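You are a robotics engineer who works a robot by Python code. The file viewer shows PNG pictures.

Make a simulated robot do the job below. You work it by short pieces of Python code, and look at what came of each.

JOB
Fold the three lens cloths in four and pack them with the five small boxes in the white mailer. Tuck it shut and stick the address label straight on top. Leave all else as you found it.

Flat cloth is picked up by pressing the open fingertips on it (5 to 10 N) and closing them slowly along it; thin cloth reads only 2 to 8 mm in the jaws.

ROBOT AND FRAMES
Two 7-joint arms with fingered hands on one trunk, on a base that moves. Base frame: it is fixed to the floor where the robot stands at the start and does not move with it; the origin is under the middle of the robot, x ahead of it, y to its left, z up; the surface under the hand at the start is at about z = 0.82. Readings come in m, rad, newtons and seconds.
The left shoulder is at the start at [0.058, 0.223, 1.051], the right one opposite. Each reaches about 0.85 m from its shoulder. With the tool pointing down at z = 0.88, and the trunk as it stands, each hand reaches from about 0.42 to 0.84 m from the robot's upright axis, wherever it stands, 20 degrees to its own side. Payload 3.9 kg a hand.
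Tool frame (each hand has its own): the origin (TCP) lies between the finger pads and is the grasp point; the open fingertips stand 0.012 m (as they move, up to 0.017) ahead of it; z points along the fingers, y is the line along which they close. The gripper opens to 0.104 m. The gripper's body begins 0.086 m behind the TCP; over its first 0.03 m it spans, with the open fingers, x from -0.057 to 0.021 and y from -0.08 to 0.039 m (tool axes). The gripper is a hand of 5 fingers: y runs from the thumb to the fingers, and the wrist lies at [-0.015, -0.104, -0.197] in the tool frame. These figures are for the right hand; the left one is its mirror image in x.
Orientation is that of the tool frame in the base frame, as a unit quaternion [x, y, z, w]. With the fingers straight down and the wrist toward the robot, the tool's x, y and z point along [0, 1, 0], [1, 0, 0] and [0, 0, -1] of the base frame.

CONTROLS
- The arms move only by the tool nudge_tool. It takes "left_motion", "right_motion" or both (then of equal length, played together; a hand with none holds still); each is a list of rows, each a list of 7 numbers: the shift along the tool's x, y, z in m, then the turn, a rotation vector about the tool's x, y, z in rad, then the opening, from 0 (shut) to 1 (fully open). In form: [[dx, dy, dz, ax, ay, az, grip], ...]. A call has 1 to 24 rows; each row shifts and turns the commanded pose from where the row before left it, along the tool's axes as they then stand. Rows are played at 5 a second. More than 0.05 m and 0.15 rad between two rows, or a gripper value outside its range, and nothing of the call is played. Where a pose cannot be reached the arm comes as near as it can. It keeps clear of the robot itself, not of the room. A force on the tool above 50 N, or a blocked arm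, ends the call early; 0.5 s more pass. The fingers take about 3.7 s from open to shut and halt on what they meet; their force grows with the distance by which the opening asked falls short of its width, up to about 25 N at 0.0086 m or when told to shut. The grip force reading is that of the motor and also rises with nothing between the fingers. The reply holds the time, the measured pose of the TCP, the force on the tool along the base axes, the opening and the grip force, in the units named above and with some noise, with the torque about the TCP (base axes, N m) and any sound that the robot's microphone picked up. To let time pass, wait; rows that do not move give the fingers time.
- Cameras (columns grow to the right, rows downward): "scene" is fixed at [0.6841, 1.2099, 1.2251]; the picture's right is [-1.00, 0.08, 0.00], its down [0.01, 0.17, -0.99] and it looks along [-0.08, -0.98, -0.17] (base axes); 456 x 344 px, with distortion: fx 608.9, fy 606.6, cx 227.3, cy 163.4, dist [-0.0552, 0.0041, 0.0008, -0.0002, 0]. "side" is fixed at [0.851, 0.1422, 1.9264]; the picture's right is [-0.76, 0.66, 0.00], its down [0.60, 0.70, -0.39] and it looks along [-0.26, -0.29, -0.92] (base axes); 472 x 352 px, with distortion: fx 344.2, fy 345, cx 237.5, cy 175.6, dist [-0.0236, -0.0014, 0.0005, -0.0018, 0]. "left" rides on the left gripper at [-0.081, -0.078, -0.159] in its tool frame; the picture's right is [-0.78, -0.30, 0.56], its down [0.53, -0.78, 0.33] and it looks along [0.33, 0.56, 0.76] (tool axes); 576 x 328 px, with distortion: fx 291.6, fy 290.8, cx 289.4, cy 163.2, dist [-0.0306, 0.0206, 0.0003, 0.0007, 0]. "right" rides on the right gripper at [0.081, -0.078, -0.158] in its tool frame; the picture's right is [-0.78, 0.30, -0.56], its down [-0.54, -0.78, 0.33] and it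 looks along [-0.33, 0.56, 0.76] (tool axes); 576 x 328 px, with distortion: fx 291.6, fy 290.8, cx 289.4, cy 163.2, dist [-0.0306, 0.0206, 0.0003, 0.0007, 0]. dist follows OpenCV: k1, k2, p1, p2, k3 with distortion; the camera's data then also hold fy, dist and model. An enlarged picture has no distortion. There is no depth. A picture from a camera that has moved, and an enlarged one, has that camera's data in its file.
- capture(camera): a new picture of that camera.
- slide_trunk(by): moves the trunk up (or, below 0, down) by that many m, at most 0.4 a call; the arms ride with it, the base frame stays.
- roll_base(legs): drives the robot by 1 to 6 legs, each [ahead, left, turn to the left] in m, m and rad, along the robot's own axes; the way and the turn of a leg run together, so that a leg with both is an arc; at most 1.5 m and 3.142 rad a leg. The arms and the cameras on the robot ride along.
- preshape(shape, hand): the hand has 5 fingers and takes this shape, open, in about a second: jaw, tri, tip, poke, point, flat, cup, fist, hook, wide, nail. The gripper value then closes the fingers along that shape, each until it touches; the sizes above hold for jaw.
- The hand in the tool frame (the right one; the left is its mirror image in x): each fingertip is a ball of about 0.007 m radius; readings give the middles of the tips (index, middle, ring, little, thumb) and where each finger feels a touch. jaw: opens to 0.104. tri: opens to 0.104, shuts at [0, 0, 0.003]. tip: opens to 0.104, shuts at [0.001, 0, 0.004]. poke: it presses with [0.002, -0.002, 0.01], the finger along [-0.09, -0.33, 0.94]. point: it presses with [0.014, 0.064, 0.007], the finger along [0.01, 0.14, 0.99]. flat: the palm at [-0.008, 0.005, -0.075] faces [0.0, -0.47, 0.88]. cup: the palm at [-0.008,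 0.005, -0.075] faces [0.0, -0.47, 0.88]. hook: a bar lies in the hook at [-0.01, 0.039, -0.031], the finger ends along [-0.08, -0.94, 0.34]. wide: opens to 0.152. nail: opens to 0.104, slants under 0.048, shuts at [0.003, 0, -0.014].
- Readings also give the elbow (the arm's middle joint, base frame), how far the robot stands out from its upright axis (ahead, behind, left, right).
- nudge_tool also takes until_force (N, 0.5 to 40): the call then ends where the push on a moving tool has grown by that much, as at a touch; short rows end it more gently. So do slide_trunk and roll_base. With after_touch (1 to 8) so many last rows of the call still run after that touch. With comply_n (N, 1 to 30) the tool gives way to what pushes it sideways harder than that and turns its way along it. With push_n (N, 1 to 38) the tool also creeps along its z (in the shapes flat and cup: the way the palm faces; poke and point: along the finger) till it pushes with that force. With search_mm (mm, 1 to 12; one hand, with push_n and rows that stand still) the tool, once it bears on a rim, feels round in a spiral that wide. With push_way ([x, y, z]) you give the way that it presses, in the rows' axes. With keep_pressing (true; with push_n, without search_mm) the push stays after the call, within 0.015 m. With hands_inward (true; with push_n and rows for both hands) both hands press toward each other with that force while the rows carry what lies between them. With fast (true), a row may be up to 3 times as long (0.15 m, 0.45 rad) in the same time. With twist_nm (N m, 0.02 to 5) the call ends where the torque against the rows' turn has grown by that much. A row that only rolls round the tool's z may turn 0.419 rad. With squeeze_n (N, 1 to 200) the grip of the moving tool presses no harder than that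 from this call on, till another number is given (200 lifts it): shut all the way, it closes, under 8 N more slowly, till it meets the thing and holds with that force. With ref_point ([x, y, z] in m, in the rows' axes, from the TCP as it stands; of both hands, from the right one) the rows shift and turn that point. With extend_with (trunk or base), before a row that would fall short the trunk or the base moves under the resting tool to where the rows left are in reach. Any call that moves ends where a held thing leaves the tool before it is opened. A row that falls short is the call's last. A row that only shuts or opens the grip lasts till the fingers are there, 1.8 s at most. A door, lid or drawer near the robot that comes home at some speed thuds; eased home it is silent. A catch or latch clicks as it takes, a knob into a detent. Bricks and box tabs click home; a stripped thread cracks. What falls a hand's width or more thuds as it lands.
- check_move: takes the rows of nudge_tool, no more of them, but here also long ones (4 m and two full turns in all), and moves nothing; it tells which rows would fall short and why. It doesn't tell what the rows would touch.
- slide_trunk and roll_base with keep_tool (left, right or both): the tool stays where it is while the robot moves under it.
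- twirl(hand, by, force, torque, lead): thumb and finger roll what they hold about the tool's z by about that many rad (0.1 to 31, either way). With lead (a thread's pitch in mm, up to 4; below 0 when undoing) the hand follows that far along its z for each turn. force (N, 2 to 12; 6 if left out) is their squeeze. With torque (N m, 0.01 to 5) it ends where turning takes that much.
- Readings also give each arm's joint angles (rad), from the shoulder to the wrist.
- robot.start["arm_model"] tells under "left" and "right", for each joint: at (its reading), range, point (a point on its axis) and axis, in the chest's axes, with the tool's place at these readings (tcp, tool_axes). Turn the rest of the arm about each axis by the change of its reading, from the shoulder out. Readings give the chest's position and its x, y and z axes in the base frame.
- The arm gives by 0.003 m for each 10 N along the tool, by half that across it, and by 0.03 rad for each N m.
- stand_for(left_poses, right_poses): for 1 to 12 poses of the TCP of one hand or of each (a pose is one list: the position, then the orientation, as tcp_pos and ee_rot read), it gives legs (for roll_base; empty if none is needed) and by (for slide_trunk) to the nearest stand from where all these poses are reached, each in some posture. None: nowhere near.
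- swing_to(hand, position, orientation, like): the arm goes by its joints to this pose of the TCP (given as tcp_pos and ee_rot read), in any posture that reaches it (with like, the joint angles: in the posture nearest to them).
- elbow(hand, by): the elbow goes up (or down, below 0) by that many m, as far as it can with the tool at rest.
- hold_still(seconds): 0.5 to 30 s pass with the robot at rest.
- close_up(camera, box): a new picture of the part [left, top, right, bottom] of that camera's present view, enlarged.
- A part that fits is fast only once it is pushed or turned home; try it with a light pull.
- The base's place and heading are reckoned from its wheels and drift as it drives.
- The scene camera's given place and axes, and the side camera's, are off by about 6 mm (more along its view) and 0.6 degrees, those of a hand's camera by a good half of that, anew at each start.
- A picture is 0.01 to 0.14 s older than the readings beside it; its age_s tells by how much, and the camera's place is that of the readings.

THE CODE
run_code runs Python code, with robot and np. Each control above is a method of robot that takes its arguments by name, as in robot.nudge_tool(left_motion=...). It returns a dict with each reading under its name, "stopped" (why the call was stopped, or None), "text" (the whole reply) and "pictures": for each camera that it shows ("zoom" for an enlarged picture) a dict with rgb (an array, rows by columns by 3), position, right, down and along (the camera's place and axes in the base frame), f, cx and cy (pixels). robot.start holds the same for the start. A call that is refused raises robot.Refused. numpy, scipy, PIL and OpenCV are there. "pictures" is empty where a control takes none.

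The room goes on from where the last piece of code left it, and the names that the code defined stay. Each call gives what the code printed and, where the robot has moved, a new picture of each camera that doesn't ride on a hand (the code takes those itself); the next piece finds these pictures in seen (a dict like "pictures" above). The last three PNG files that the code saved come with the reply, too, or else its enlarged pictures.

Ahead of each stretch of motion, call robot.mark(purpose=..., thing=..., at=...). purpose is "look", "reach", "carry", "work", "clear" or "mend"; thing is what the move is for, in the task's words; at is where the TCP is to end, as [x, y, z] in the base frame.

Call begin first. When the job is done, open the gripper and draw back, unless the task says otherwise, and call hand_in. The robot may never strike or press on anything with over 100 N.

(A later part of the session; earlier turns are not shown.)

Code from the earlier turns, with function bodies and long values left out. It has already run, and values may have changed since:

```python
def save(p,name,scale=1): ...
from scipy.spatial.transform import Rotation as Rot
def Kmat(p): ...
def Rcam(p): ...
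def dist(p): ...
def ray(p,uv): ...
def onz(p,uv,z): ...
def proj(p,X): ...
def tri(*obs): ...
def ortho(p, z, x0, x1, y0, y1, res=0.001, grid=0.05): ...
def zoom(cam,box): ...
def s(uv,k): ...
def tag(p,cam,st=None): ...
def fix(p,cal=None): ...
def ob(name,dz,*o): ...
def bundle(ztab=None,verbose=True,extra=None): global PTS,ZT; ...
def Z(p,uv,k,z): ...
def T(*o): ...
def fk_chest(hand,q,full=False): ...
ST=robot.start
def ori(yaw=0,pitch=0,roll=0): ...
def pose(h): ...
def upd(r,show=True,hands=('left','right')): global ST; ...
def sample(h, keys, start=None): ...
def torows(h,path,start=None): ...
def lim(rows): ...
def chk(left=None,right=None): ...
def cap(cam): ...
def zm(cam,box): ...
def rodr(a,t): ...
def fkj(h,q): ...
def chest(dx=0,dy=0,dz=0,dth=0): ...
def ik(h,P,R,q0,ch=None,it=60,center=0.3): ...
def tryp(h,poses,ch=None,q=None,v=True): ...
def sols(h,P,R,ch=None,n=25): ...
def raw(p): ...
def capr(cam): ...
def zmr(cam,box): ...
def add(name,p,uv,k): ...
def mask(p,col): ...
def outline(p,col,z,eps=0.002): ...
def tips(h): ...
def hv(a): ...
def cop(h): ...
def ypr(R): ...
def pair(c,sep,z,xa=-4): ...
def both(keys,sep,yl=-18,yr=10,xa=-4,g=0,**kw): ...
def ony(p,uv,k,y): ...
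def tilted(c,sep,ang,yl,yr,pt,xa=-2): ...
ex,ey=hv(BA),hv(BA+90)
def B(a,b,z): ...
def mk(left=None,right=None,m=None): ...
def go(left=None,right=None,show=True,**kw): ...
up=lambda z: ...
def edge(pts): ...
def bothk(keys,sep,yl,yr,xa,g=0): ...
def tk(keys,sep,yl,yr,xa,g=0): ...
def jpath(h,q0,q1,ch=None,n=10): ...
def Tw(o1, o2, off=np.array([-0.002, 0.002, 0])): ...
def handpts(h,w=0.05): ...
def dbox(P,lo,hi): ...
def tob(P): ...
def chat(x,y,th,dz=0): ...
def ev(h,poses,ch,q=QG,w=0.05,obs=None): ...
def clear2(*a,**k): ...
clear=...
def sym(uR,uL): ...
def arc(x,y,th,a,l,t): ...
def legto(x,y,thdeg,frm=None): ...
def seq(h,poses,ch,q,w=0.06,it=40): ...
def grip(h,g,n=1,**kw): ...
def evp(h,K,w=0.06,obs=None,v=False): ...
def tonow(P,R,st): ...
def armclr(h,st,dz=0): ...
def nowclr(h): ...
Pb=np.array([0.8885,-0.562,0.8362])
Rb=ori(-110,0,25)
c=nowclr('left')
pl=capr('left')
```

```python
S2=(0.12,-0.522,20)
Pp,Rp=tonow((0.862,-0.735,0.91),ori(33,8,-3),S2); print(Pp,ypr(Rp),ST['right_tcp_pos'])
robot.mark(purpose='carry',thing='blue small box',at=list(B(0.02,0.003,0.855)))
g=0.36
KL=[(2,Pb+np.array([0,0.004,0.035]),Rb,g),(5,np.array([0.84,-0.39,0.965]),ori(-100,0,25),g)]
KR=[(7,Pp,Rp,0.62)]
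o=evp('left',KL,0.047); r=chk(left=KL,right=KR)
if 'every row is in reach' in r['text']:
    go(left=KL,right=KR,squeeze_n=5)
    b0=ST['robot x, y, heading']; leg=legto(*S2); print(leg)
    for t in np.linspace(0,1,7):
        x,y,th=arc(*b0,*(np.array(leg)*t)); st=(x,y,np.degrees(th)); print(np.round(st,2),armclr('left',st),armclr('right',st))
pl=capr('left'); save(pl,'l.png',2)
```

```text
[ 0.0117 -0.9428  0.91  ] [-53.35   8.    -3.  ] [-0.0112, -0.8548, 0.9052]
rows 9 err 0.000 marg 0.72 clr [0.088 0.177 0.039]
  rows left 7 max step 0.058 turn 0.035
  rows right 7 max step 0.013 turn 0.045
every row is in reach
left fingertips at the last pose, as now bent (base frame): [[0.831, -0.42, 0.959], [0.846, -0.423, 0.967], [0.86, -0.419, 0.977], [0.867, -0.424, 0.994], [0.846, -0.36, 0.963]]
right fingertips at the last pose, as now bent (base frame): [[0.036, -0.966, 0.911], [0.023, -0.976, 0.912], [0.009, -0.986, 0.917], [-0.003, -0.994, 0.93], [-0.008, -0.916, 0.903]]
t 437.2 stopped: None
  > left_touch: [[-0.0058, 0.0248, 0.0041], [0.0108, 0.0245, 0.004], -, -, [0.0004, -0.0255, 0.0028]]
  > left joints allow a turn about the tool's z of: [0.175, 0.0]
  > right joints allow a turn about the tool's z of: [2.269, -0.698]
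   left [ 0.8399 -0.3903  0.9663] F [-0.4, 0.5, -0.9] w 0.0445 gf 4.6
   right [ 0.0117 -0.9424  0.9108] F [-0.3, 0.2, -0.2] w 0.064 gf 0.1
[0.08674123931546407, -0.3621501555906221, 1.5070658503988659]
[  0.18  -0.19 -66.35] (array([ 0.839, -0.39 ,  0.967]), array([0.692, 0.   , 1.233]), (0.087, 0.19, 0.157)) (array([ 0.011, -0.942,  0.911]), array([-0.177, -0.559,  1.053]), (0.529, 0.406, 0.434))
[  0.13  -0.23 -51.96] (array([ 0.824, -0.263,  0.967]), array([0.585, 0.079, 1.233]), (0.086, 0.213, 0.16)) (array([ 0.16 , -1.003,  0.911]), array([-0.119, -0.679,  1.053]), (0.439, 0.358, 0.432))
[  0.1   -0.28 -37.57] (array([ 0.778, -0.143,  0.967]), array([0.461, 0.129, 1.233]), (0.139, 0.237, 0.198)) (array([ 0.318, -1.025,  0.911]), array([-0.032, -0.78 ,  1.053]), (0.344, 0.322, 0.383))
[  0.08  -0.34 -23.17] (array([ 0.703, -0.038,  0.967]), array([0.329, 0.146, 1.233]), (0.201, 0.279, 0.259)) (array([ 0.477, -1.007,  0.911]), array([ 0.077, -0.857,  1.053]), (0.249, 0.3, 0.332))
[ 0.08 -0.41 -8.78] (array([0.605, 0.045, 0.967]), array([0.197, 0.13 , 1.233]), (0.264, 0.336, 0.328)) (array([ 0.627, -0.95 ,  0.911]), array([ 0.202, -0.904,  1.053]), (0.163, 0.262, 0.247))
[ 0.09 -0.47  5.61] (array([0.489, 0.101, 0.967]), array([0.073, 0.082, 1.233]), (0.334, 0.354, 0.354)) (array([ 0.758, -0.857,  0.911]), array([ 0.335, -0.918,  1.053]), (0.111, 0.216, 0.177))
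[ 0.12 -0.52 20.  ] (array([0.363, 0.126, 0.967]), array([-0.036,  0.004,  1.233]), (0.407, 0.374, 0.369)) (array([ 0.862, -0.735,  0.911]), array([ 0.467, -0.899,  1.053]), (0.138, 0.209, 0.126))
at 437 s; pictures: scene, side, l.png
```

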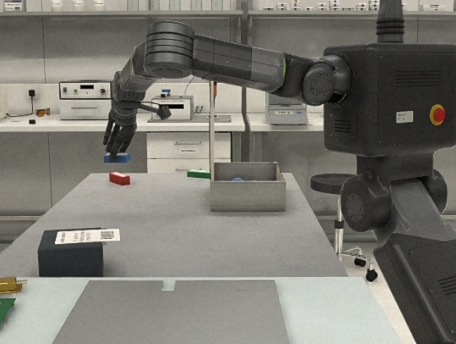

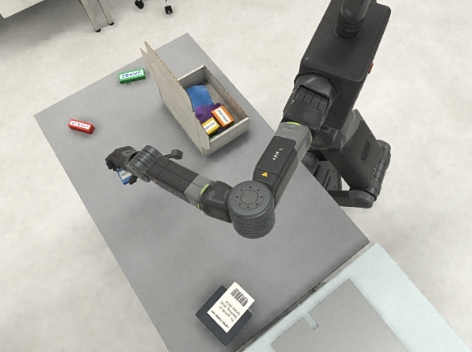

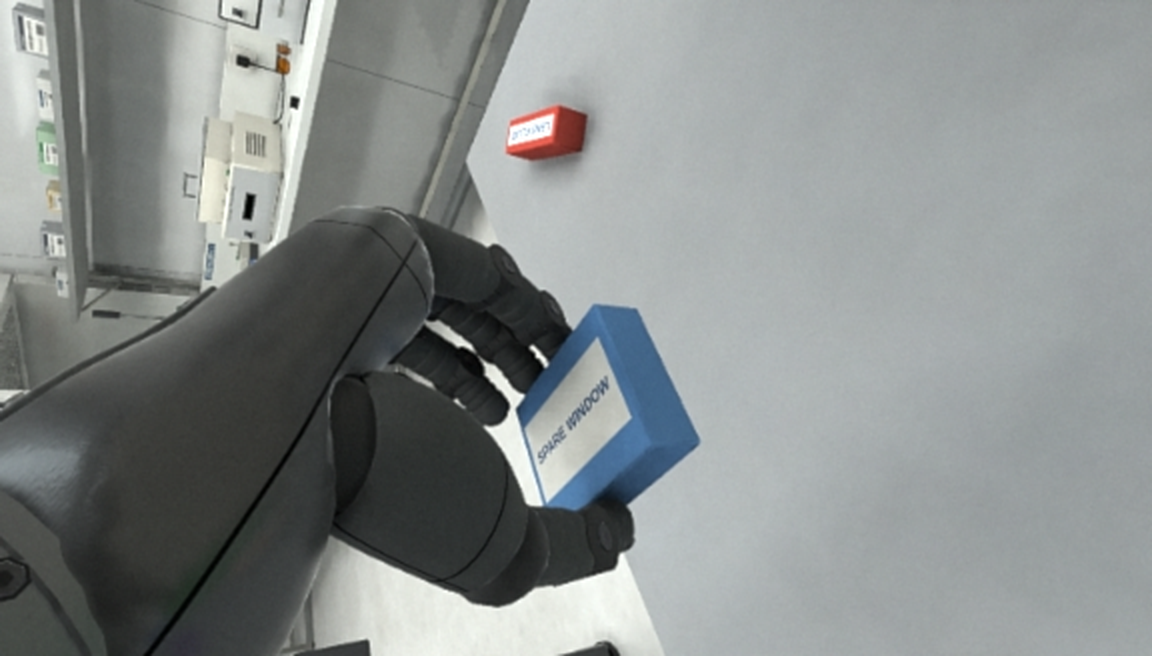

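```python
print(ST['left_joint angles'])
robot.mark(purpose='reach',thing='red small box',at=[0.868,-0.727,0.842])
upd(robot.roll_base(legs=[leg])); print(ST['robot x, y, heading'])
pr=capr('right'); save(pr,'r.png',2)
save(ortho(fix(pr),0.849,0.75,0.98,-0.85,-0.6,0.0004),'o.png')
```

```text
[0.173, 1.785, -0.379, 1.791, 1.644, -0.531, -0.529]
t 441.4 stopped: None
  > left_touch: [[-0.0057, 0.0248, 0.0041], [0.0108, 0.0245, 0.0044], -, -, [-0.0003, -0.0249, 0.0027]]
  > cut short: leg 1
   left [0.37   0.1216 0.9657] F [-0.4, 0.0, -0.6] w 0.0447 gf 4.7
   right [ 0.8618 -0.7431  0.9108] F [-0.1, -0.1, -0.1] w 0.0641 gf 0.2
[0.1199, -0.5202, 0.345]
at 441 s; pictures: scene, side, r.png, o.png
```

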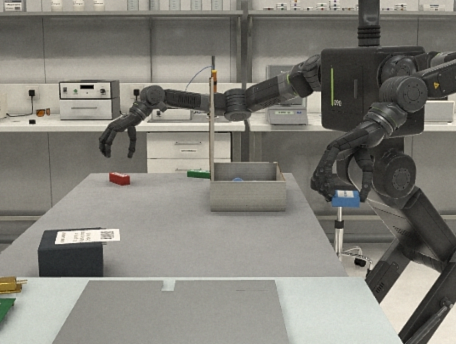

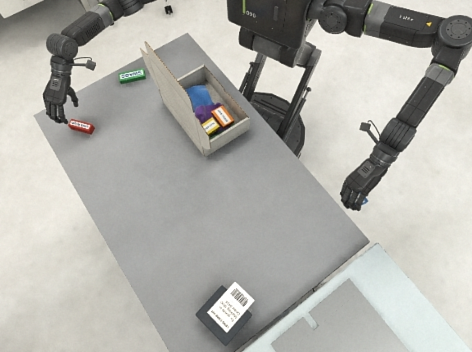

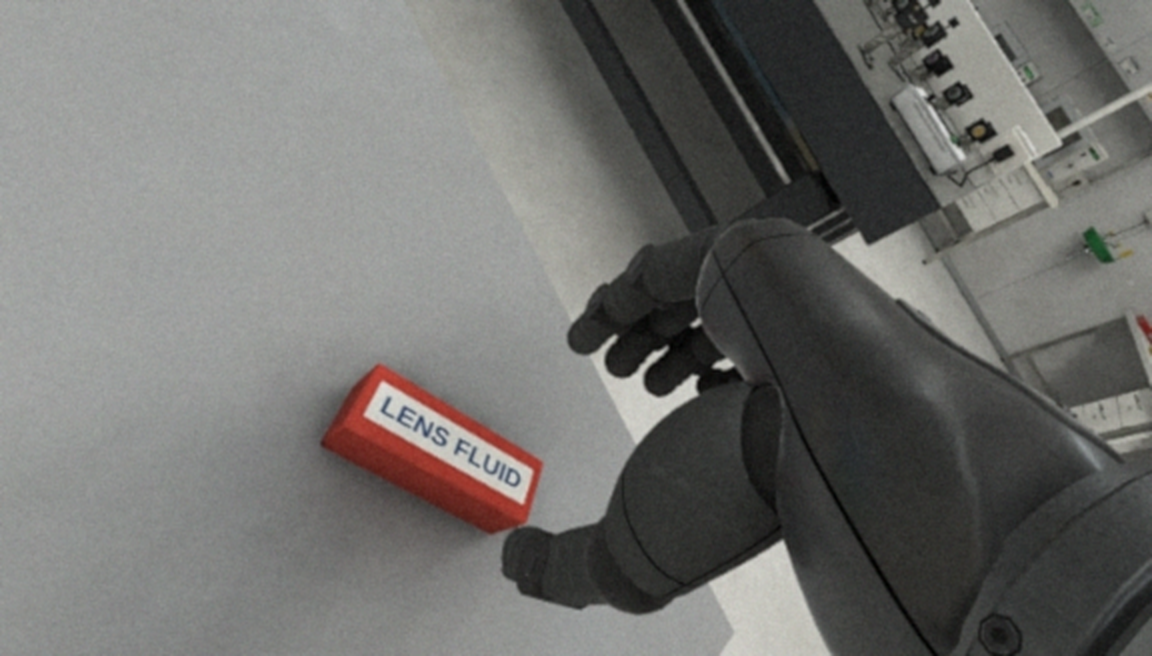

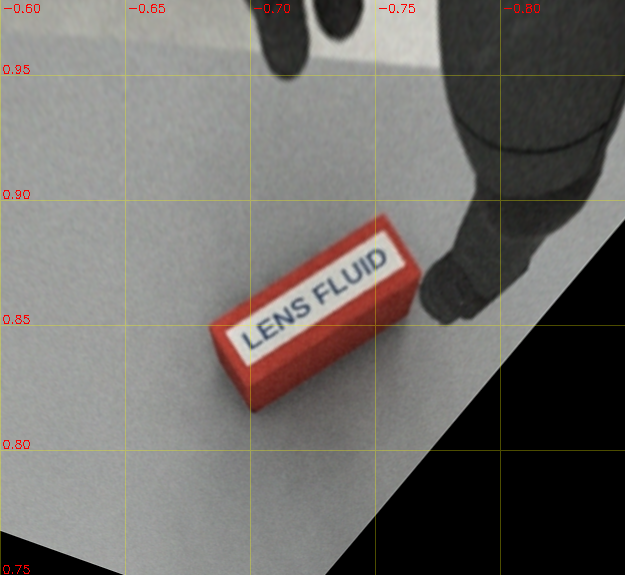

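```python
print(ST['text'][:1800])
for uv in [(321,442),(492,533)]: print(Z(pr,uv,2,0.82).round(4))
for uv in [(379,364),(543,464),(525,521),(347,421)]: print(Z(pr,uv,2,0.849).round(4))
pz=zmr('side',[130,20,290,160]); save(pz,'z.png',2)
```

```text
time: 441.4
left_tcp_pos: [0.37, 0.1216, 0.9657]
left_ee_rot: [0.769, 0.602, 0.17, -0.132]
left_ft_force: [-0.4, 0.0, -0.6]
left_moment: [-0.01, -0.1, 0.02]
left_grip_width: 0.0447
left_grasp_force: 4.7
left_shape: jaw
left_fingertips: [[-0.0064, 0.0296, 0.0037], [0.0111, 0.0313, 0.004], [0.0281, 0.0249, -0.0001], [0.0421, 0.0267, -0.0118], [0.0, -0.0315, 0.0029]]
left_touch: [[-0.0057, 0.0248, 0.0041], [0.0108, 0.0245, 0.0044], -, -, [-0.0003, -0.0249, 0.0027]]
left_joint angles: [0.171, 1.785, -0.379, 1.792, 1.641, -0.531, -0.527]
left_elbow: [-0.03, 0.002, 1.233]
right_tcp_pos: [0.8618, -0.7431, 0.9108]
right_ee_rot: [0.48, 0.874, 0.049, 0.057]
right_ft_force: [-0.1, -0.1, -0.1]
right_moment: [0.03, -0.01, 0.0]
right_grip_width: 0.0641
right_grasp_force: 0.2
right_shape: jaw
right_fingertips: [[0.0054, 0.0388, 0.0042], [-0.0108, 0.0397, 0.0048], [-0.0284, 0.0398, 0.0001], [-0.0437, 0.0419, -0.012], [0.0009, -0.0404, 0.0033]]
right_joint angles: [0.946, 0.92, -0.632, 1.157, 1.199, -0.956, -0.269]
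right_elbow: [0.466, -0.905, 1.053]
trunk travel left (down, up): [-0.285, 0.107]
robot x, y, heading: [0.1199, -0.5202, 0.345]
stands out: [0.69, 0.38, 0.61, 0.55]
chest position: [0.1052, -0.527, 1.1699]
chest axes: [[0.9412, 0.335, -0.0433], [-0.3353, 0.9421, -0.0007], [0.0406, 0.0152, 0.9991]]
cut short: leg 1
[ 0.8278 -0.698   0.82  ]
[ 0.8729 -0.7692  0.82  ]
[ 0.8498 -0.6837  0.849 ]
[ 0.8944 -0.754   0.849 ]
[ 0.8711 -0.768   0.849 ]
[ 0.8273 -0.6981  0.849 ]
at 441 s; pictures: z.png
```

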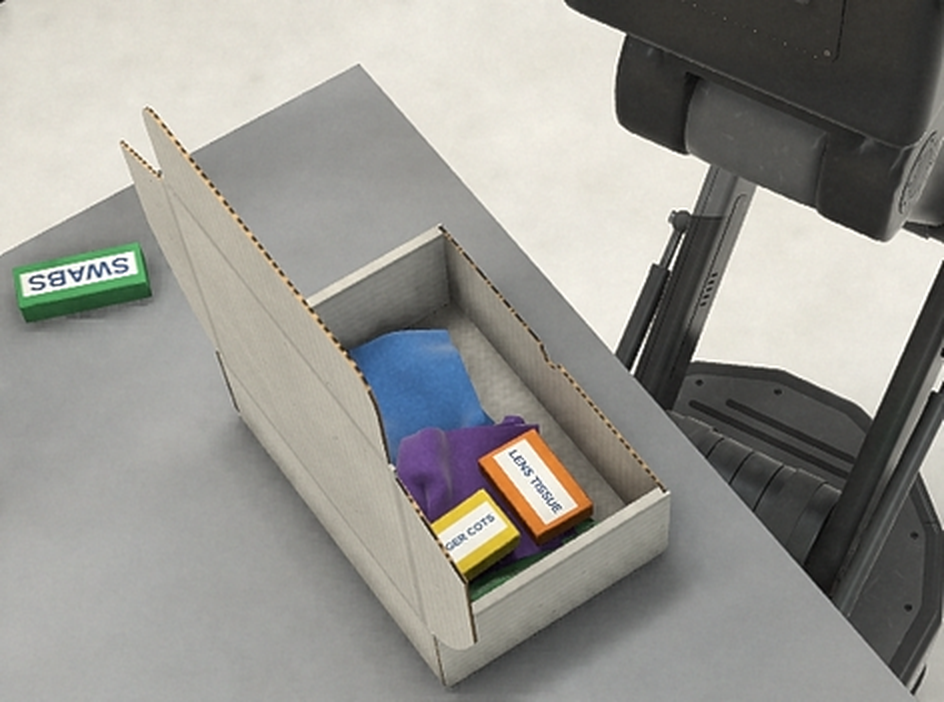

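```python
Pr=np.array([0.861,-0.726,0.8415])+0.002*hv(123); Rr=ori(32.5,6,0)
go(right=[(2,Pr+up(0.035),Rr,0.58),(2,Pr,Rr,0.5)])
grip('right',0.19,2); print(tips('right'))
pr=capr('right'); save(pr,'r.png',2)
SC=(0.0,-0.45,-4.7); ch=chat(*SC,-0.08)
ev('right',[((0.59,-0.80,0.836),ori(63,0,0)),((0.59,-0.80,0.836),ori(63,0,-15)),(B(0.02,-0.075,0.85),ori(-4.7,8)),(B(-0.04,-0.055,0.85),ori(-4.7,0))],ch,[0.9,0.9,-0.8,1.5,0.8,-1.0,0.3],w=0.05)
ev('left',[(B(0.02,0.003,0.855),ori(-4.7,8,25)),(B(0.02,0.003,0.855),ori(-25,8,25))],ch,[0.9,0.6,-0.8,1.8,0.6,-1.0,0.3],w=0.06)
```

```text
t 442.7 stopped: None
  > left_touch: [[-0.0055, 0.0245, 0.0037], [0.0107, 0.0249, 0.0043], -, -, [0.0005, -0.0244, 0.0033]]
  > right joints allow a turn about the tool's z of: [2.094, -0.524]
   right [ 0.8605 -0.725   0.8411] F [-0.2, 0.0, -0.1] w 0.0493 gf 0.1
t 444.1 stopped: None
  > left_touch: [[-0.0055, 0.0249, 0.004], [0.0106, 0.025, 0.0035], -, -, [0.0004, -0.0243, 0.0031]]
  > right_touch: [[0.0073, 0.0142, 0.0046], [-0.0108, 0.0138, 0.003], [-0.0272, 0.015, 0.0001], -, [-0.0001, -0.0161, 0.0041]]
  > right joints allow a turn about the tool's z of: [2.094, -0.524]
   right [ 0.8598 -0.7246  0.8412] F [-0.1, -0.1, -0.2] w 0.0253 gf 5.3
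[[ 0.8734 -0.7098  0.8385]
 [ 0.8833 -0.7231  0.8395]
 [ 0.8915 -0.7381  0.8427]
 [ 0.8952 -0.7524  0.8551]
 [ 0.8413 -0.736   0.836 ]]
right [ 0.59  -0.8    0.836] err 0.000 marg 0.68 [ 1.1   0.58 -0.88  0.72  1.62 -1.3  -1.27] elb [ 0.26 -0.86  1.06] clr (0.072, 0.122, 0.172)
right [ 0.59  -0.8    0.836] err 0.000 marg 0.96 [ 0.95  0.74 -0.87  1.12  1.51 -1.05 -1.17] elb [ 0.21 -0.9   1.04] clr (0.065, 0.115, 0.158)
right [ 0.5   -0.549  0.85 ] err 0.000 marg 0.48 [ 0.7   0.38 -0.99  1.89  0.13 -1.53  1.02] elb [ 0.21 -0.8   0.94] clr (0.021, 0.008, 0.071)
right [ 0.442 -0.525  0.85 ] err 0.000 marg 0.33 [ 0.86  0.42 -1.21  2.    0.35 -1.67  1.26] elb [ 0.24 -0.81  0.98] clr (0.074, -0.002, 0.095)
left [ 0.506 -0.472  0.855] err 0.000 marg 0.24 [ 0.58 -0.08 -0.87  1.61 -0.47 -1.77  0.57] elb [ 0.23 -0.29  0.91] clr (0.017, 0.015, 0.057)
left [ 0.506 -0.472  0.855] err 0.000 marg 0.42 [ 0.59  0.11 -0.93  1.79 -0.21 -1.59  0.42] elb [ 0.24 -0.23  0.91] clr (0.018, 0.021, 0.063)
at 444 s; pictures: scene, side, r.png
```

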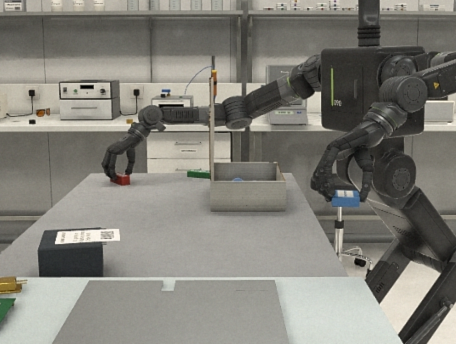

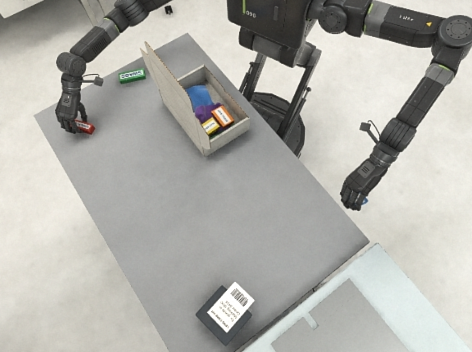

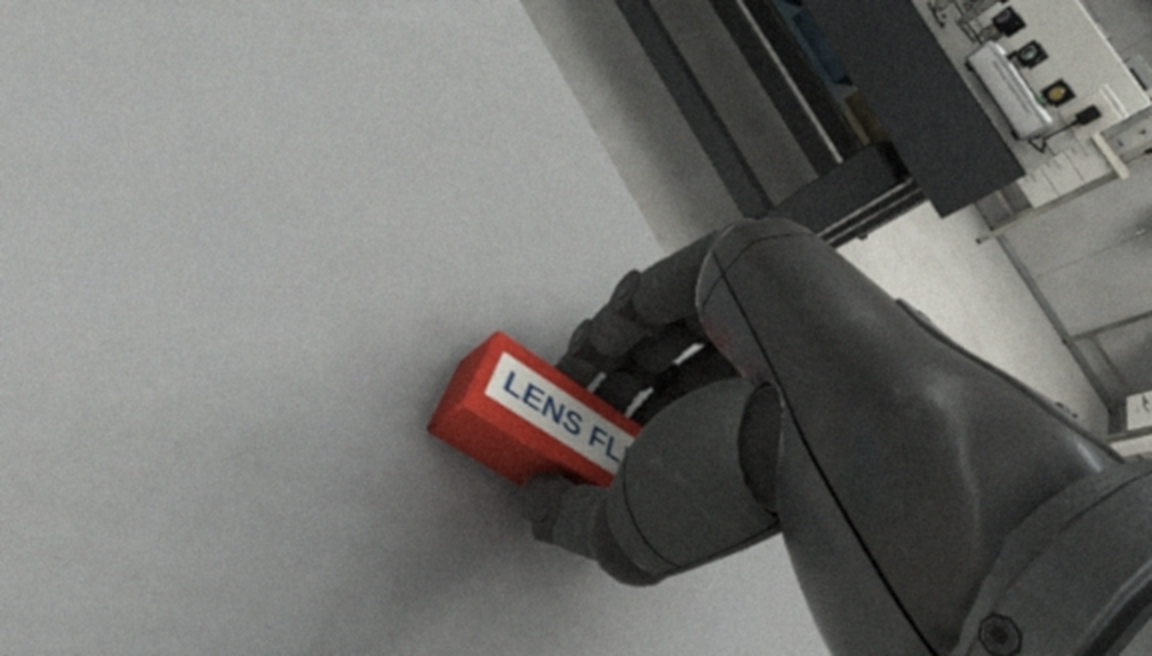

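```python
def oriP(h,psi=0,tilt=0):
    # fingers pointing inward, thumb toward the robot; psi turns the fingers forward; tilt raises the wrist side (about the inward axis)
    sg=1 if h=='right' else -1
    z=sg*ey*np.cos(np.radians(psi))+ex*np.sin(np.radians(psi)); y=ex*np.cos(np.radians(psi))-sg*ey*np.sin(np.radians(psi))
    R=np.c_[np.cross(y,z),y,z]
    return Rot.from_rotvec(ey*np.radians(tilt)).as_matrix()@R
for SC in [(-0.03,-0.46,-4.7),(-0.07,-0.45,-4.7)]:
    ch=chat(*SC,-0.08); print(SC)
    ev('right',[((0.59,-0.80,0.836),ori(63,0,-15)),((0.59,-0.80,0.836),ori(63,0,-25)),(B(0.02,-0.075,0.85),ori(-4.7,8)),(B(-0.04,-0.055,0.85),ori(-4.7,0,-15)),(B(-0.1,-0.05,0.93),ori(10,25)),(B(0.06,-0.19,1.02),oriP('right',10)),(B(0.06,-0.16,1.02),oriP('right',70))],ch,[0.9,0.9,-0.8,1.5,0.8,-1.0,0.3],w=0.05)
    ev('left',[(B(0.02,0.003,0.855),ori(-4.7,8,25)),(B(0.02,0.003,0.855),ori(-25,8,25)),(B(0.06,0.19,1.02),oriP('left',10)),(B(0.06,0.16,1.02),oriP('left',70))],ch,[0.9,0.6,-0.8,1.8,0.6,-1.0,0.3],w=0.06)
```

```text
(-0.03, -0.46, -4.7)
right [ 0.59  -0.8    0.836] err 0.000 marg 0.92 [ 1.03  0.64 -0.9   0.95  1.52 -1.05 -1.23] elb [ 0.21 -0.89  1.04] clr (0.065, 0.115, 0.158)
right [ 0.59  -0.8    0.836] err 0.000 marg 1.12 [ 0.94  0.72 -0.9   1.16  1.41 -0.88 -1.17] elb [ 0.18 -0.91  1.03] clr (0.062, 0.111, 0.154)
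right [ 0.5   -0.549  0.85 ] err 0.000 marg 0.52 [ 0.72  0.3  -0.94  1.77  0.12 -1.48  0.96] elb [ 0.19 -0.78  0.94] clr (0.021, 0.008, 0.073)
right [ 0.442 -0.525  0.85 ] err 0.000 marg 0.25 [ 1.15  0.26 -1.5   1.76  0.48 -1.75  1.31] elb [ 0.27 -0.77  1.04] clr (0.074, -0.002, 0.107)
right [ 0.382 -0.515  0.93 ] err 0.000 marg 0.16 [ 1.02  0.55 -1.48  2.35  0.02 -1.57  1.38] elb [ 0.22 -0.86  1.02] clr (0.152, 0.023, 0.18)
right [ 0.53  -0.667  1.02 ] err 0.000 marg 0.85 [ 1.    1.03 -1.33  1.66  0.75  0.25  2.07] elb [ 0.12 -0.97  1.08] clr (-0.004, 0.09, 0.194)
right [ 0.533 -0.637  1.02 ] err 0.000 marg 0.45 [ 0.24  0.05 -0.46  1.96 -0.93 -0.97  2.42] elb [ 0.08 -0.7   0.86] clr (0.013, 0.063, 0.079)
left [ 0.506 -0.472  0.855] err 0.000 marg 0.24 [ 0.76  0.03 -1.01  1.54 -0.23 -1.77  0.73] elb [ 0.25 -0.27  0.94] clr (0.017, 0.015, 0.064)
left [ 0.506 -0.472  0.855] err 0.000 marg 0.47 [ 0.77  0.21 -1.07  1.72 -0.03 -1.54  0.57] elb [ 0.25 -0.21  0.95] clr (0.018, 0.021, 0.071)
left [ 0.561 -0.289  1.02 ] err 0.000 marg 0.94 [ 0.36  0.56 -0.04  1.58  1.78 -0.77  0.5 ] elb [ 0.15 -0.08  0.92] clr (-0.007, 0.09, 0.194)
left [ 0.559 -0.318  1.02 ] err 0.000 marg 0.46 [ 0.17  0.06 -0.26  2.02 -0.78 -0.82  2.27] elb [ 0.09 -0.23  0.85] clr (0.012, 0.063, 0.079)
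(-0.07, -0.45, -4.7)
right [ 0.59  -0.8    0.836] err 0.000 marg 0.49 [ 1.16  0.45 -0.85  0.53  1.52 -1.1  -1.47] elb [ 0.21 -0.83  1.06] clr (0.065, 0.115, 0.158)
right [ 0.59  -0.8    0.836] err 0.000 marg 0.83 [ 1.03  0.57 -0.85  0.87  1.43 -0.93 -1.36] elb [ 0.18 -0.86  1.04] clr (0.062, 0.111, 0.154)
right [ 0.5   -0.549  0.85 ] err 0.000 marg 0.61 [ 0.78  0.28 -0.93  1.62  0.17 -1.39  0.91] elb [ 0.17 -0.77  0.95] clr (0.021, 0.008, 0.078)
right [ 0.442 -0.525  0.85 ] err 0.000 marg 0.29 [ 1.02  0.23 -1.28  1.63  0.34 -1.72  1.08] elb [ 0.22 -0.75  1.01] clr (0.074, -0.002, 0.105)
right [ 0.382 -0.515  0.93 ] err 0.000 marg 0.27 [ 0.87  0.55 -1.26  2.25  0.04 -1.45  1.18] elb [ 0.15 -0.85  0.99] clr (0.152, 0.023, 0.186)
right [ 0.53  -0.667  1.02 ] err 0.000 marg 0.88 [ 1.29  0.95 -1.68  1.48  0.93  0.4   2.04] elb [ 0.12 -0.95  1.11] clr (-0.004, 0.09, 0.194)
right [ 0.533 -0.637  1.02 ] err 0.000 marg 0.43 [ 0.32  0.03 -0.4   1.83 -0.9  -0.9   2.43] elb [ 0.06 -0.69  0.87] clr (0.013, 0.063, 0.079)
left [ 0.506 -0.472  0.855] err 0.000 marg 0.33 [ 0.92  0.03 -1.12  1.36 -0.06 -1.67  0.84] elb [ 0.24 -0.26  0.98] clr (0.017, 0.015, 0.075)
left [ 0.506 -0.472  0.855] err 0.000 marg 0.57 [ 0.93  0.21 -1.18  1.55  0.09 -1.44  0.66] elb [ 0.25 -0.2   0.98] clr (0.018, 0.021, 0.081)
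left [ 0.561 -0.289  1.02 ] err 0.000 marg 0.98 [ 0.51  0.59 -0.2   1.41  1.89 -0.71  0.41] elb [ 0.14 -0.07  0.94] clr (-0.007, 0.09, 0.194)
left [ 0.559 -0.318  1.02 ] err 0.000 marg 0.45 [ 0.28  0.04 -0.26  1.87 -0.79 -0.8   2.32] elb [ 0.09 -0.23  0.86] clr (0.012, 0.063, 0.079)
at 444 s; pictures: none, as the robot has not moved
```

```python
SC=(-0.05,-0.455,-4.7)
robot.mark(purpose='carry',thing='red small box',at=list(B(0.02,-0.075,0.85)))
Pl,Rl=tonow((0.44,-0.17,0.965),ori(-25,5,25),SC); print(Pl,ypr(Rl))
KR=[(2,Pr+up(0.04),Rr,0.19),(4,np.array([0.80,-0.73,0.955]),ori(30,6),0.19)]
KL=[(6,Pl,Rl,0.36)]
o=evp('right',KR,0.03); o2=evp('left',KL,0.047); r=chk(left=KL,right=KR)
if 'every row is in reach' in r['text'] and min(o[:,2:].min(),o2[:,2:].min())>0.03:
    go(left=KL,right=KR)
    b0=ST['robot x, y, heading']; leg=legto(*SC); print(leg); ok=True
    for t in np.linspace(0,1,5):
        x,y,th=arc(*b0,*(np.array(leg)*t)); st=(x,y,np.degrees(th)); a_,b_=armclr('left',st),armclr('right',st); print(np.round(st,2),a_,b_); ok&=min(a_[2]+b_[2])>0.03
    if ok and ST['right_grip_width']>0.02:
        upd(robot.roll_base(legs=[leg])); print(ST['robot x, y, heading'],ST['left_joint angles'],ST['right_joint angles'])
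        pl=capr('left'); save(pl,'l.png',2); pr=capr('right'); save(pr,'r.png',2)
```

```text
[ 0.4479 -0.0578  0.965 ] [-0.53  5.   25.  ]
rows 6 err 0.000 marg 0.93 clr [0.09  0.187 0.116]
rows 6 err 0.000 marg 0.29 clr [0.21  0.184 0.274]
  rows left 6 max step 0.033 turn 0.041
  rows right 6 max step 0.029 turn 0.011
every row is in reach
left fingertips at the last pose, as now bent (base frame): [[0.478, -0.062, 0.962], [0.479, -0.046, 0.969], [0.472, -0.033, 0.979], [0.472, -0.025, 0.996], [0.417, -0.056, 0.96]]
right fingertips at the last pose, as now bent (base frame): [[0.814, -0.716, 0.953], [0.824, -0.73, 0.953], [0.832, -0.745, 0.956], [0.835, -0.761, 0.969], [0.782, -0.742, 0.95]]
t 446.2 stopped: None
  > left_touch: [[-0.0064, 0.0245, 0.0044], [0.0109, 0.0246, 0.0033], -, -, [0.001, -0.0241, 0.0028]]
  > right_touch: [[0.0074, 0.014, 0.0036], [-0.0099, 0.0147, 0.0033], [-0.028, 0.0143, 0.0003], -, [0.0003, -0.016, 0.0031]]
  > left joints allow a turn about the tool's z of: [0.524, -1.92]
  > right joints allow a turn about the tool's z of: [2.793, -1.396]
   left [ 0.4484 -0.0582  0.9651] F [-0.2, -0.2, -0.7] w 0.0449 gf 4.6
   right [ 0.8008 -0.7309  0.955 ] F [0.0, 0.0, -0.7] w 0.026 gf 4.9
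[-0.1611066735659797, 0.08757606264432409, -0.42703047484373347]
[ 0.12 -0.52 19.77] (array([ 0.449, -0.059,  0.966]), array([0.089, 0.005, 1.275]), (0.209, 0.184, 0.274)) (array([ 0.801, -0.731,  0.956]), array([ 0.441, -0.946,  1.069]), (0.092, 0.218, 0.134))
[ 0.08 -0.51 13.65] (array([ 0.451, -0.087,  0.966]), array([0.1  , 0.014, 1.275]), (0.183, 0.177, 0.266)) (array([ 0.73 , -0.793,  0.956]), array([ 0.349, -0.968,  1.069]), (0.066, 0.22, 0.153))
[ 0.03 -0.5   7.53] (array([ 0.451, -0.116,  0.966]), array([0.113, 0.023, 1.275]), (0.159, 0.173, 0.26)) (array([ 0.652, -0.847,  0.956]), array([ 0.255, -0.981,  1.069]), (0.098, 0.23, 0.187))
[-0.01 -0.48  1.42] (array([ 0.447, -0.144,  0.966]), array([0.126, 0.03 , 1.275]), (0.141, 0.169, 0.254)) (array([ 0.569, -0.893,  0.956]), array([ 0.16 , -0.983,  1.069]), (0.159, 0.256, 0.241))
[-0.05 -0.46 -4.7 ] (array([ 0.44 , -0.171,  0.966]), array([0.139, 0.035, 1.275]), (0.132, 0.142, 0.251)) (array([ 0.482, -0.929,  0.956]), array([ 0.066, -0.975,  1.069]), (0.23, 0.294, 0.306))
t 448.4 stopped: None
  > left_touch: [[-0.0067, 0.0252, 0.0039], [0.0099, 0.0244, 0.0042], -, -, [-0.0013, -0.025, 0.0026]]
  > right_touch: [[0.0061, 0.0137, 0.0036], [-0.0114, 0.0138, 0.0036], [-0.0278, 0.014, 0.0001], -, [-0.0003, -0.016, 0.0044]]
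   left [ 0.4417 -0.1692  0.9652] F [-0.3, -0.1, -0.5] w 0.0454 gf 4.7
   right [ 0.4834 -0.9281  0.9556] F [-0.4, 0.1, -0.9] w 0.0256 gf 5.0
[-0.0468, -0.456, -0.083] [-0.703, 2.054, 0.485, 2.229, 0.688, -0.881, 1.009] [0.888, 1.072, -0.604, 1.491, 1.197, -1.08, 0.028]
at 448 s; pictures: scene, side, l.png, r.png
```

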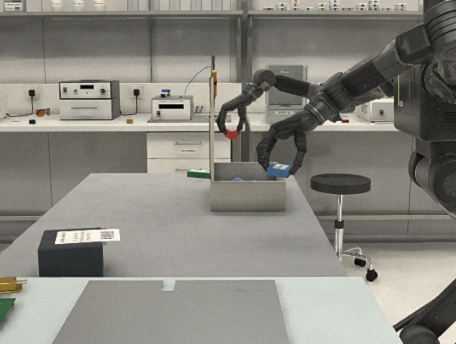

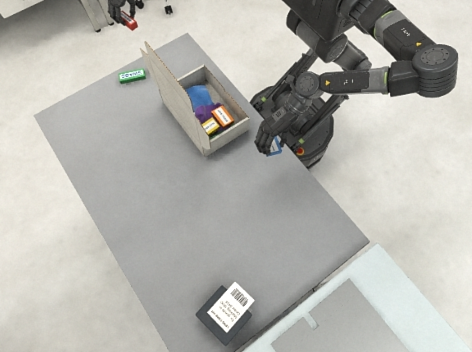

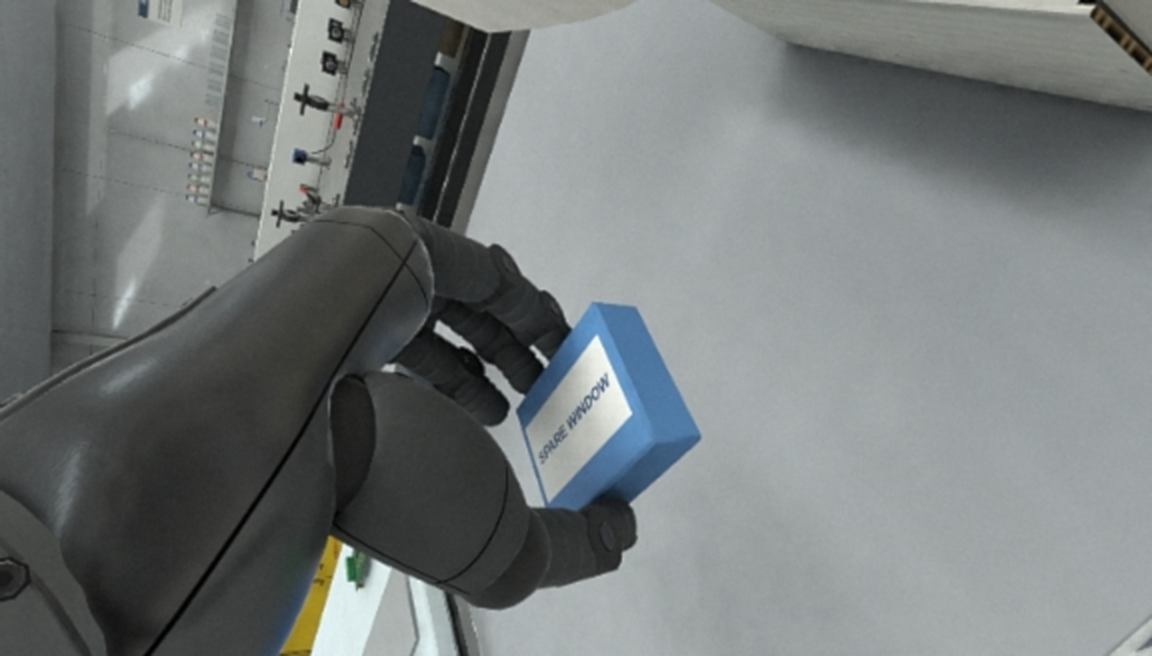

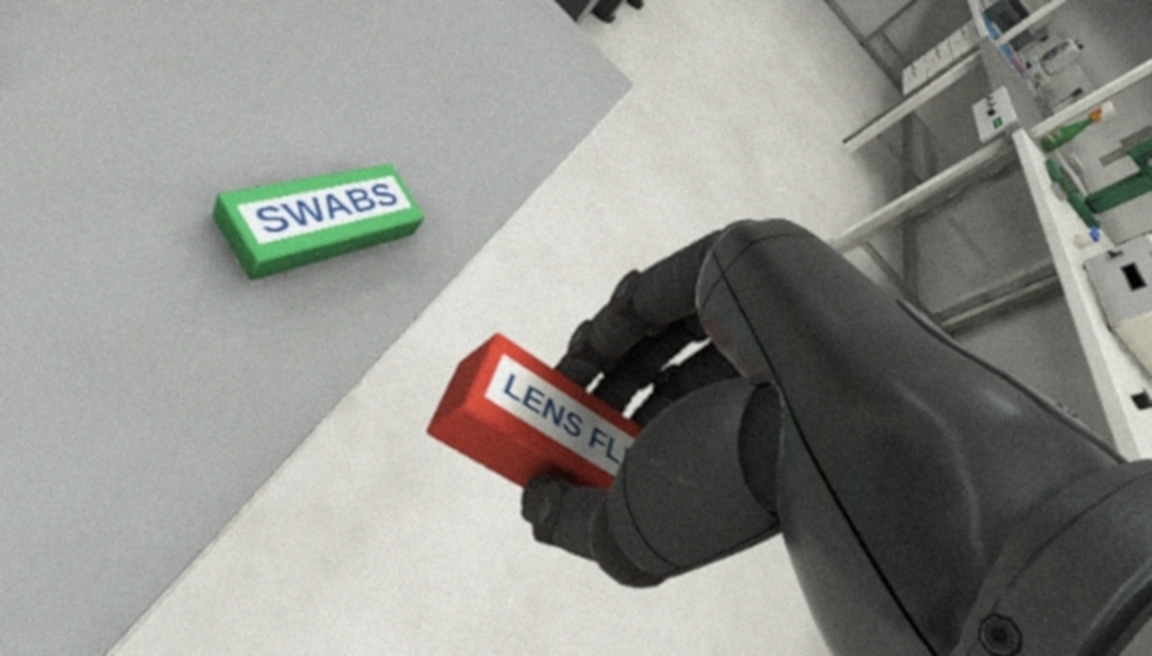

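```python
G=np.array([Z(pr,uv,2,0.841) for uv in [(218,193),(390,164),(423,215),(256,262)]]); print(G.round(4),G.mean(0).round(4),np.degrees(np.arctan2(*(G[0]-G[1]+G[3]-G[2])[1::-1])))
print(Z(pr,(252,279),2,0.82).round(4),Z(pr,(416,232),2,0.82).round(4),'table corner',Z(pr,(632,83),2,0.82).round(3))
print('BL bottom',Z(pl,(787,43),2,0.82).round(4),'FL top',Z(pl,(1092,12),2,0.901).round(4))
KL=[(5,B(0.0,0.03,0.955),ori(-12,6,25),0.36),(1,B(0.012,0.004,0.915),ori(-6,6,25),0.36)]
o=evp('left',KL,0.047); r=chk(left=KL)
```

```text
[[ 0.5525 -0.7615  0.841 ]
 [ 0.6388 -0.8051  0.841 ]
 [ 0.6231 -0.8383  0.841 ]
 [ 0.534  -0.7958  0.841 ]] [ 0.5871 -0.8002  0.841 ] 153.87845787725462
[ 0.537  -0.7957  0.82  ] [ 0.6275 -0.8404  0.82  ] table corner [ 0.97  -0.905  0.82 ]
BL bottom [ 0.5949 -0.3399  0.82  ] FL top [ 0.3984 -0.3233  0.901 ]
rows 10 err 0.265 marg 0.00 clr [0.028 0.045 0.139]
  rows left 6 max step 0.074 turn 0.105
left hand would fall short: row 3, 4, 5, 6 (row 3: joint 1, 2 at its end (1 is at the shoulder); short by 0.021 m and 0.017 rad; another posture of the arm reaches the last pose; with extend_with the robot looks for a place from which the rows are in reach)
left fingertips at the last pose, as now bent (base frame): [[0.529, -0.477, 0.912], [0.53, -0.462, 0.919], [0.525, -0.448, 0.929], [0.526, -0.44, 0.946], [0.469, -0.467, 0.908]]
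at 448 s; pictures: scene, side
```

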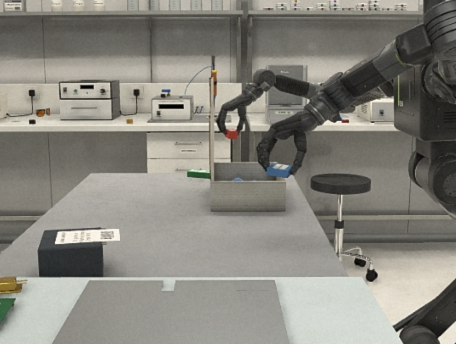

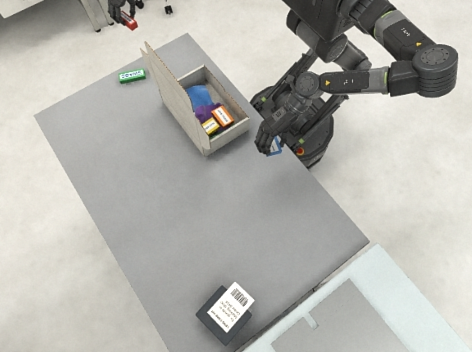

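```python
def selfmo(h,sgn,n=60,step=0.08):
    q=np.array(ST[h+'_joint angles']); P,R=pose(h); prev=None
    for i in range(n):
        p,r,J,pts=fkj(h,q); v=np.linalg.svd(J)[2][-1]
        if prev is None:
            C_,c_=chest(); e0=(C_@pts[3]+c_)[2]; e1=(C_@fkj(h,q+0.01*v)[3][3]+c_)[2]; v=v*np.sign((e1-e0)*sgn)
        elif v@prev<0: v=-v
        prev=v; q,e,m,pts=ik(h,P,R,q+step*v,it=6)
        if i%6==5: print(q.round(2),round(e,3),round(m,2),pts[3].round(3))
selfmo('left',-1)
```

```text
[-0.95  1.92  0.81  2.23  0.71 -0.99  0.84] 0.0 0.2 [0.133 0.056 1.225]
[-1.15  1.87  1.05  2.23  0.71 -1.05  0.76] 0.002 0.0 [0.13  0.061 1.2  ]
[-1.15  1.87  1.05  2.23  0.71 -1.05  0.76] 0.002 0.0 [0.13  0.061 1.2  ]
[-1.15  1.87  1.05  2.23  0.71 -1.05  0.76] 0.002 0.0 [0.13  0.061 1.2  ]
[-1.15  1.87  1.05  2.23  0.71 -1.05  0.76] 0.002 0.0 [0.13  0.061 1.2  ]
[-1.15  1.87  1.05  2.23  0.71 -1.05  0.76] 0.002 0.0 [0.13  0.061 1.2  ]
[-1.15  1.87  1.05  2.23  0.71 -1.05  0.76] 0.002 0.0 [0.13  0.061 1.2  ]
[-1.15  1.87  1.05  2.23  0.71 -1.05  0.76] 0.002 0.0 [0.13  0.061 1.2  ]
[-1.15  1.87  1.05  2.23  0.71 -1.05  0.76] 0.002 0.0 [0.13  0.061 1.2  ]
[-1.15  1.87  1.05  2.23  0.71 -1.05  0.76] 0.002 0.0 [0.13  0.061 1.2  ]
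at 448 s; pictures: none, as the robot has not moved
```

```python
def jclr(h,q0,q1,w=0.05,n=10,obs=None):
    C_,c_=chest()
    for t in np.linspace(0,1,n+1):
        p,r,J,pts=fkj(h,np.array(q0)*(1-t)+t*np.array(q1)); P=C_@p+c_; pts=(C_@pts.T).T+c_
        print(round(t,1),P.round(3),ypr(C_@r),'elb',pts[3].round(2),clear(h,P,C_@r,pts,w,obs))
Pt=B(-0.03,0.05,0.975); Rt=ori(-15,6,25)
qt,e,m,pts=ik('left',Pt,Rt,[0.8,0.4,-1.0,1.8,0.1,-1.5,0.7]); print(qt.round(2),e,m)
jclr('left',ST['left_joint angles'],qt)
```

```text
[ 1.69  0.39 -1.72  1.91  0.77 -1.66  1.23] 1.922722014980874e-16 0.35178523767351355
0.0 [ 0.441 -0.17   0.966] [-25.04   5.21  24.85] elb [0.14 0.04 1.27] (0.13, 0.142, 0.251)
0.1 [ 0.434 -0.086  0.972] [-9.25  7.71 22.55] elb [0.09 0.07 1.25] (0.194, 0.197, 0.285)
0.2 [ 0.417 -0.04   0.954] [ 3.88  7.95 16.6 ] elb [0.05 0.08 1.21] (0.251, 0.211, 0.301)
0.3 [ 0.405 -0.036  0.921] [12.86  5.4   9.25] elb [0.04 0.09 1.16] (0.258, 0.205, 0.294)
0.4 [ 0.406 -0.07   0.887] [16.71  1.18  2.38] elb [0.05 0.08 1.11] (0.238, 0.179, 0.264)
0.5 [ 0.418 -0.133  0.866] [15.56 -2.91 -2.84] elb [0.09 0.06 1.07] (0.191, 0.14, 0.22)
0.6 [ 0.432 -0.21   0.863] [10.62 -5.38 -5.47] elb [0.14 0.03 1.04] (0.124, 0.095, 0.175)
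0.7 [ 0.443 -0.288  0.878] [ 3.64 -5.53 -4.47] elb [ 0.2  -0.01  1.04] (0.089, 0.021, 0.152)
0.8 [ 0.447 -0.354  0.903] [-3.63 -3.49  0.95] elb [ 0.25 -0.05  1.07] (0.08, -0.007, 0.165)
0.9 [ 0.451 -0.399  0.935] [-10.     0.4   10.95] elb [ 0.29 -0.1   1.12] (0.073, 0.027, 0.191)
1.0 [ 0.46  -0.421  0.975] [-15.   6.  25.] elb [ 0.31 -0.16  1.19] (0.07, 0.065, 0.213)
at 448 s; pictures: none, as the robot has not moved
```

```python
Pt=B(-0.05,0.19,0.995); Rt=ori(-20,6,25)
for q0_ in ([0.3,1.2,-0.5,2.2,0.6,-1.1,0.9],[0.7,0.7,-0.8,2.2,0.4,-1.4,0.8]):
    qt,e,m,pts=ik('left',Pt,Rt,q0_,center=0.0); print(qt.round(2),round(e,4),m)
    jclr('left',ST['left_joint angles'],qt,n=6)
    ev('left',[(B(0,0.03,0.955),ori(-12,6,25)),(B(0.015,0.004,0.855),ori(-6,6,25))],chest(),qt)
```

```text
[ 0.97  0.72 -0.8   2.19  0.46 -1.79  0.5 ] 0.0 0.21275055357081896
0.0 [ 0.441 -0.17   0.966] [-25.04   5.21  24.85] elb [0.14 0.04 1.27] (0.13, 0.142, 0.251)
0.2 [ 0.433 -0.073  0.986] [-11.39   8.36  28.31] elb [0.08 0.07 1.24] (0.203, 0.202, 0.292)
0.3 [ 0.413 -0.028  0.974] [-1.46  8.96 26.52] elb [0.04 0.09 1.18] (0.255, 0.212, 0.303)
0.5 [ 0.407 -0.041  0.948] [ 2.63  7.24 22.59] elb [0.05 0.08 1.11] (0.251, 0.194, 0.284)
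0.7 [ 0.421 -0.099  0.934] [ 0.03  5.24 19.38] elb [0.09 0.05 1.05] (0.196, 0.16, 0.248)
0.8 [ 0.441 -0.186  0.949] [-8.25  4.8  19.42] elb [0.15 0.01 1.02] (0.121, 0.131, 0.222)
1.0 [ 0.452 -0.28   0.995] [-20.   6.  25.] elb [ 0.22 -0.05  1.03] (0.089, 0.089, 0.221)
left [ 0.488 -0.443  0.955] err 0.000 marg 0.32 [ 1.54  0.3  -1.61  1.73  0.65 -1.69  1.15] elb [ 0.32 -0.19  1.14] clr (0.04, 0.069, 0.184)
left [ 0.501 -0.47   0.855] err 0.000 marg 0.40 [ 1.4   0.14 -1.73  1.46  0.55 -1.6   1.29] elb [ 0.31 -0.24  1.1 ] clr (0.024, 0.023, 0.085)
[ 1.01  0.75 -0.85  2.19  0.49 -1.77  0.54] 0.0 0.23320395506439295
0.0 [ 0.441 -0.17   0.966] [-25.04   5.21  24.85] elb [0.14 0.04 1.27] (0.13, 0.142, 0.251)
0.2 [ 0.432 -0.073  0.986] [-11.19   8.29  28.02] elb [0.08 0.07 1.24] (0.203, 0.203, 0.292)
0.3 [ 0.413 -0.03   0.973] [-1.18  8.85 25.92] elb [0.04 0.09 1.18] (0.254, 0.212, 0.303)
0.5 [ 0.407 -0.043  0.947] [ 2.85  7.13 21.81] elb [0.05 0.08 1.11] (0.25, 0.194, 0.285)
0.7 [ 0.421 -0.102  0.934] [ 0.11  5.18 18.61] elb [0.09 0.06 1.05] (0.194, 0.161, 0.249)
0.8 [ 0.441 -0.188  0.95 ] [-8.28  4.81 18.9 ] elb [0.15 0.01 1.03] (0.12, 0.129, 0.223)
1.0 [ 0.452 -0.28   0.995] [-20.   6.  25.] elb [ 0.23 -0.04  1.04] (0.089, 0.089, 0.225)
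left [ 0.488 -0.443  0.955] err 0.000 marg 0.32 [ 1.56  0.3  -1.62  1.73  0.67 -1.68  1.16] elb [ 0.32 -0.19  1.15] clr (0.04, 0.069, 0.184)
left [ 0.501 -0.47   0.855] err 0.000 marg 0.41 [ 1.4   0.14 -1.74  1.46  0.56 -1.6   1.29] elb [ 0.31 -0.24  1.1 ] clr (0.024, 0.023, 0.085)
at 448 s; pictures: none, as the robot has not moved
```

```python
robot.mark(purpose='carry',thing='blue small box',at=list(B(0.015,0.004,0.855)))
r=robot.swing_to(hand='left',position=list(Pt),orientation=list(Rot.from_matrix(Rt).as_quat()),like=[float(v) for v in qt]); upd(r); print(ST['left_joint angles'])
KL=[(4,B(0.0,0.03,0.955),ori(-12,6,25),0.36),(1,B(0.012,0.004,0.92),ori(-6,6,25),0.36)]
KR=[(5,B(-0.04,-0.29,0.96),ori(3,6),0.19)]
o=evp('left',KL,0.047); o2=evp('right',KR,0.03); r=chk(left=KL,right=KR)
if 'every row is in reach' in r['text'] and ST['left_grip_width']>0.04:
    go(left=KL,right=KR); print(ST['left_joint angles'],ST['right_joint angles'])
    pl=capr('left'); save(pl,'l.png',2); pr=capr('right'); save(pr,'r.png',2)
```

```text
Traceback (most recent call last):
  File "code208", line 2, in <module>
    r=robot.swing_to(hand='left',position=list(Pt),orientation=list(Rot.from_matrix(Rt).as_quat()),like=[float(v) for v in qt]); upd(r); print(ST['left_joint angles'])
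Refused: it found no way there; nothing moved
at 448 s; pictures: scene, side
```

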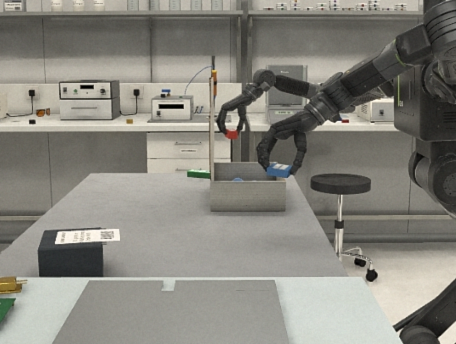

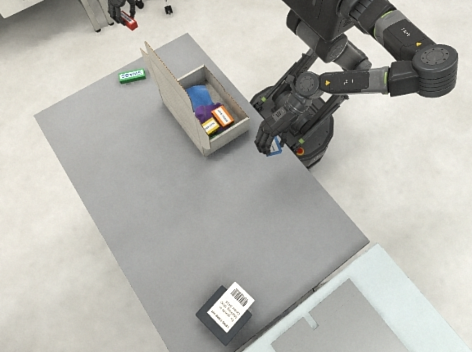

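```python
done=False
for Pt,Rt,q0_ in [(B(-0.03,0.24,1.0),ori(-25,10,22),[0.5,1.0,-0.6,2.2,0.6,-1.2,0.8]),(B(-0.03,0.28,1.01),ori(-25,15,20),[0.5,1.1,-0.6,2.2,0.6,-1.1,0.8]),(B(-0.04,0.2,1.02),ori(-25,15,20),[0.9,0.9,-0.9,2.2,0.6,-1.3,0.8])]:
    qt,e,m,pts=ik('left',Pt,Rt,q0_,center=0.0); print(qt.round(2),round(e,4),m)
    C_,c_=chest(); mc=9; zm=9
    for t in np.linspace(0,1,11):
        p,r_,J,pts=fkj('left',np.array(ST['left_joint angles'])*(1-t)+t*qt); P=C_@p+c_; mc=min(mc,*clear('left',P,C_@r_,(C_@pts.T).T+c_)); zm=min(zm,P[2])
    print(mc,zm)
    if mc<0.05: continue
    try:
        r=robot.swing_to(hand='left',position=[float(v) for v in Pt],orientation=[float(v) for v in Rot.from_matrix(Rt).as_quat()],like=[float(v) for v in qt]); upd(r); print(ST['left_joint angles']); done=True; break
    except robot.Refused as ex_: print('refused',ex_)
```

```text
[ 0.9   0.94 -0.69  2.16  0.62 -1.46  0.41] 0.0 0.3549606567492778
0.078 0.9627033301137696
refused it found no way there; nothing moved
[ 0.81  1.13 -0.61  2.16  0.7  -1.24  0.43] 0.0 0.3484692602096904
0.094 0.9662390156690714
t 452.0 stopped: None
  > left_touch: [[-0.0053, 0.0256, 0.0045], [0.011, 0.0252, 0.0036], -, -, [0.0001, -0.0246, 0.0028]]
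  > right_touch: [[0.0076, 0.0142, 0.0044], [-0.0101, 0.0124, 0.0036], [-0.0268, 0.0131, -0.0003], -, [0.0003, -0.0162, 0.0031]]
   left [ 0.4789 -0.1917  1.01  ] F [-0.4, 0.1, -0.9] w 0.0454 gf 5.4
   right [ 0.4841 -0.9284  0.9549] F [-0.2, 0.0, -0.6] w 0.0255 gf 5.2
[0.81, 1.131, -0.616, 2.168, 0.71, -1.232, 0.429]
at 452 s; pictures: scene, side
```

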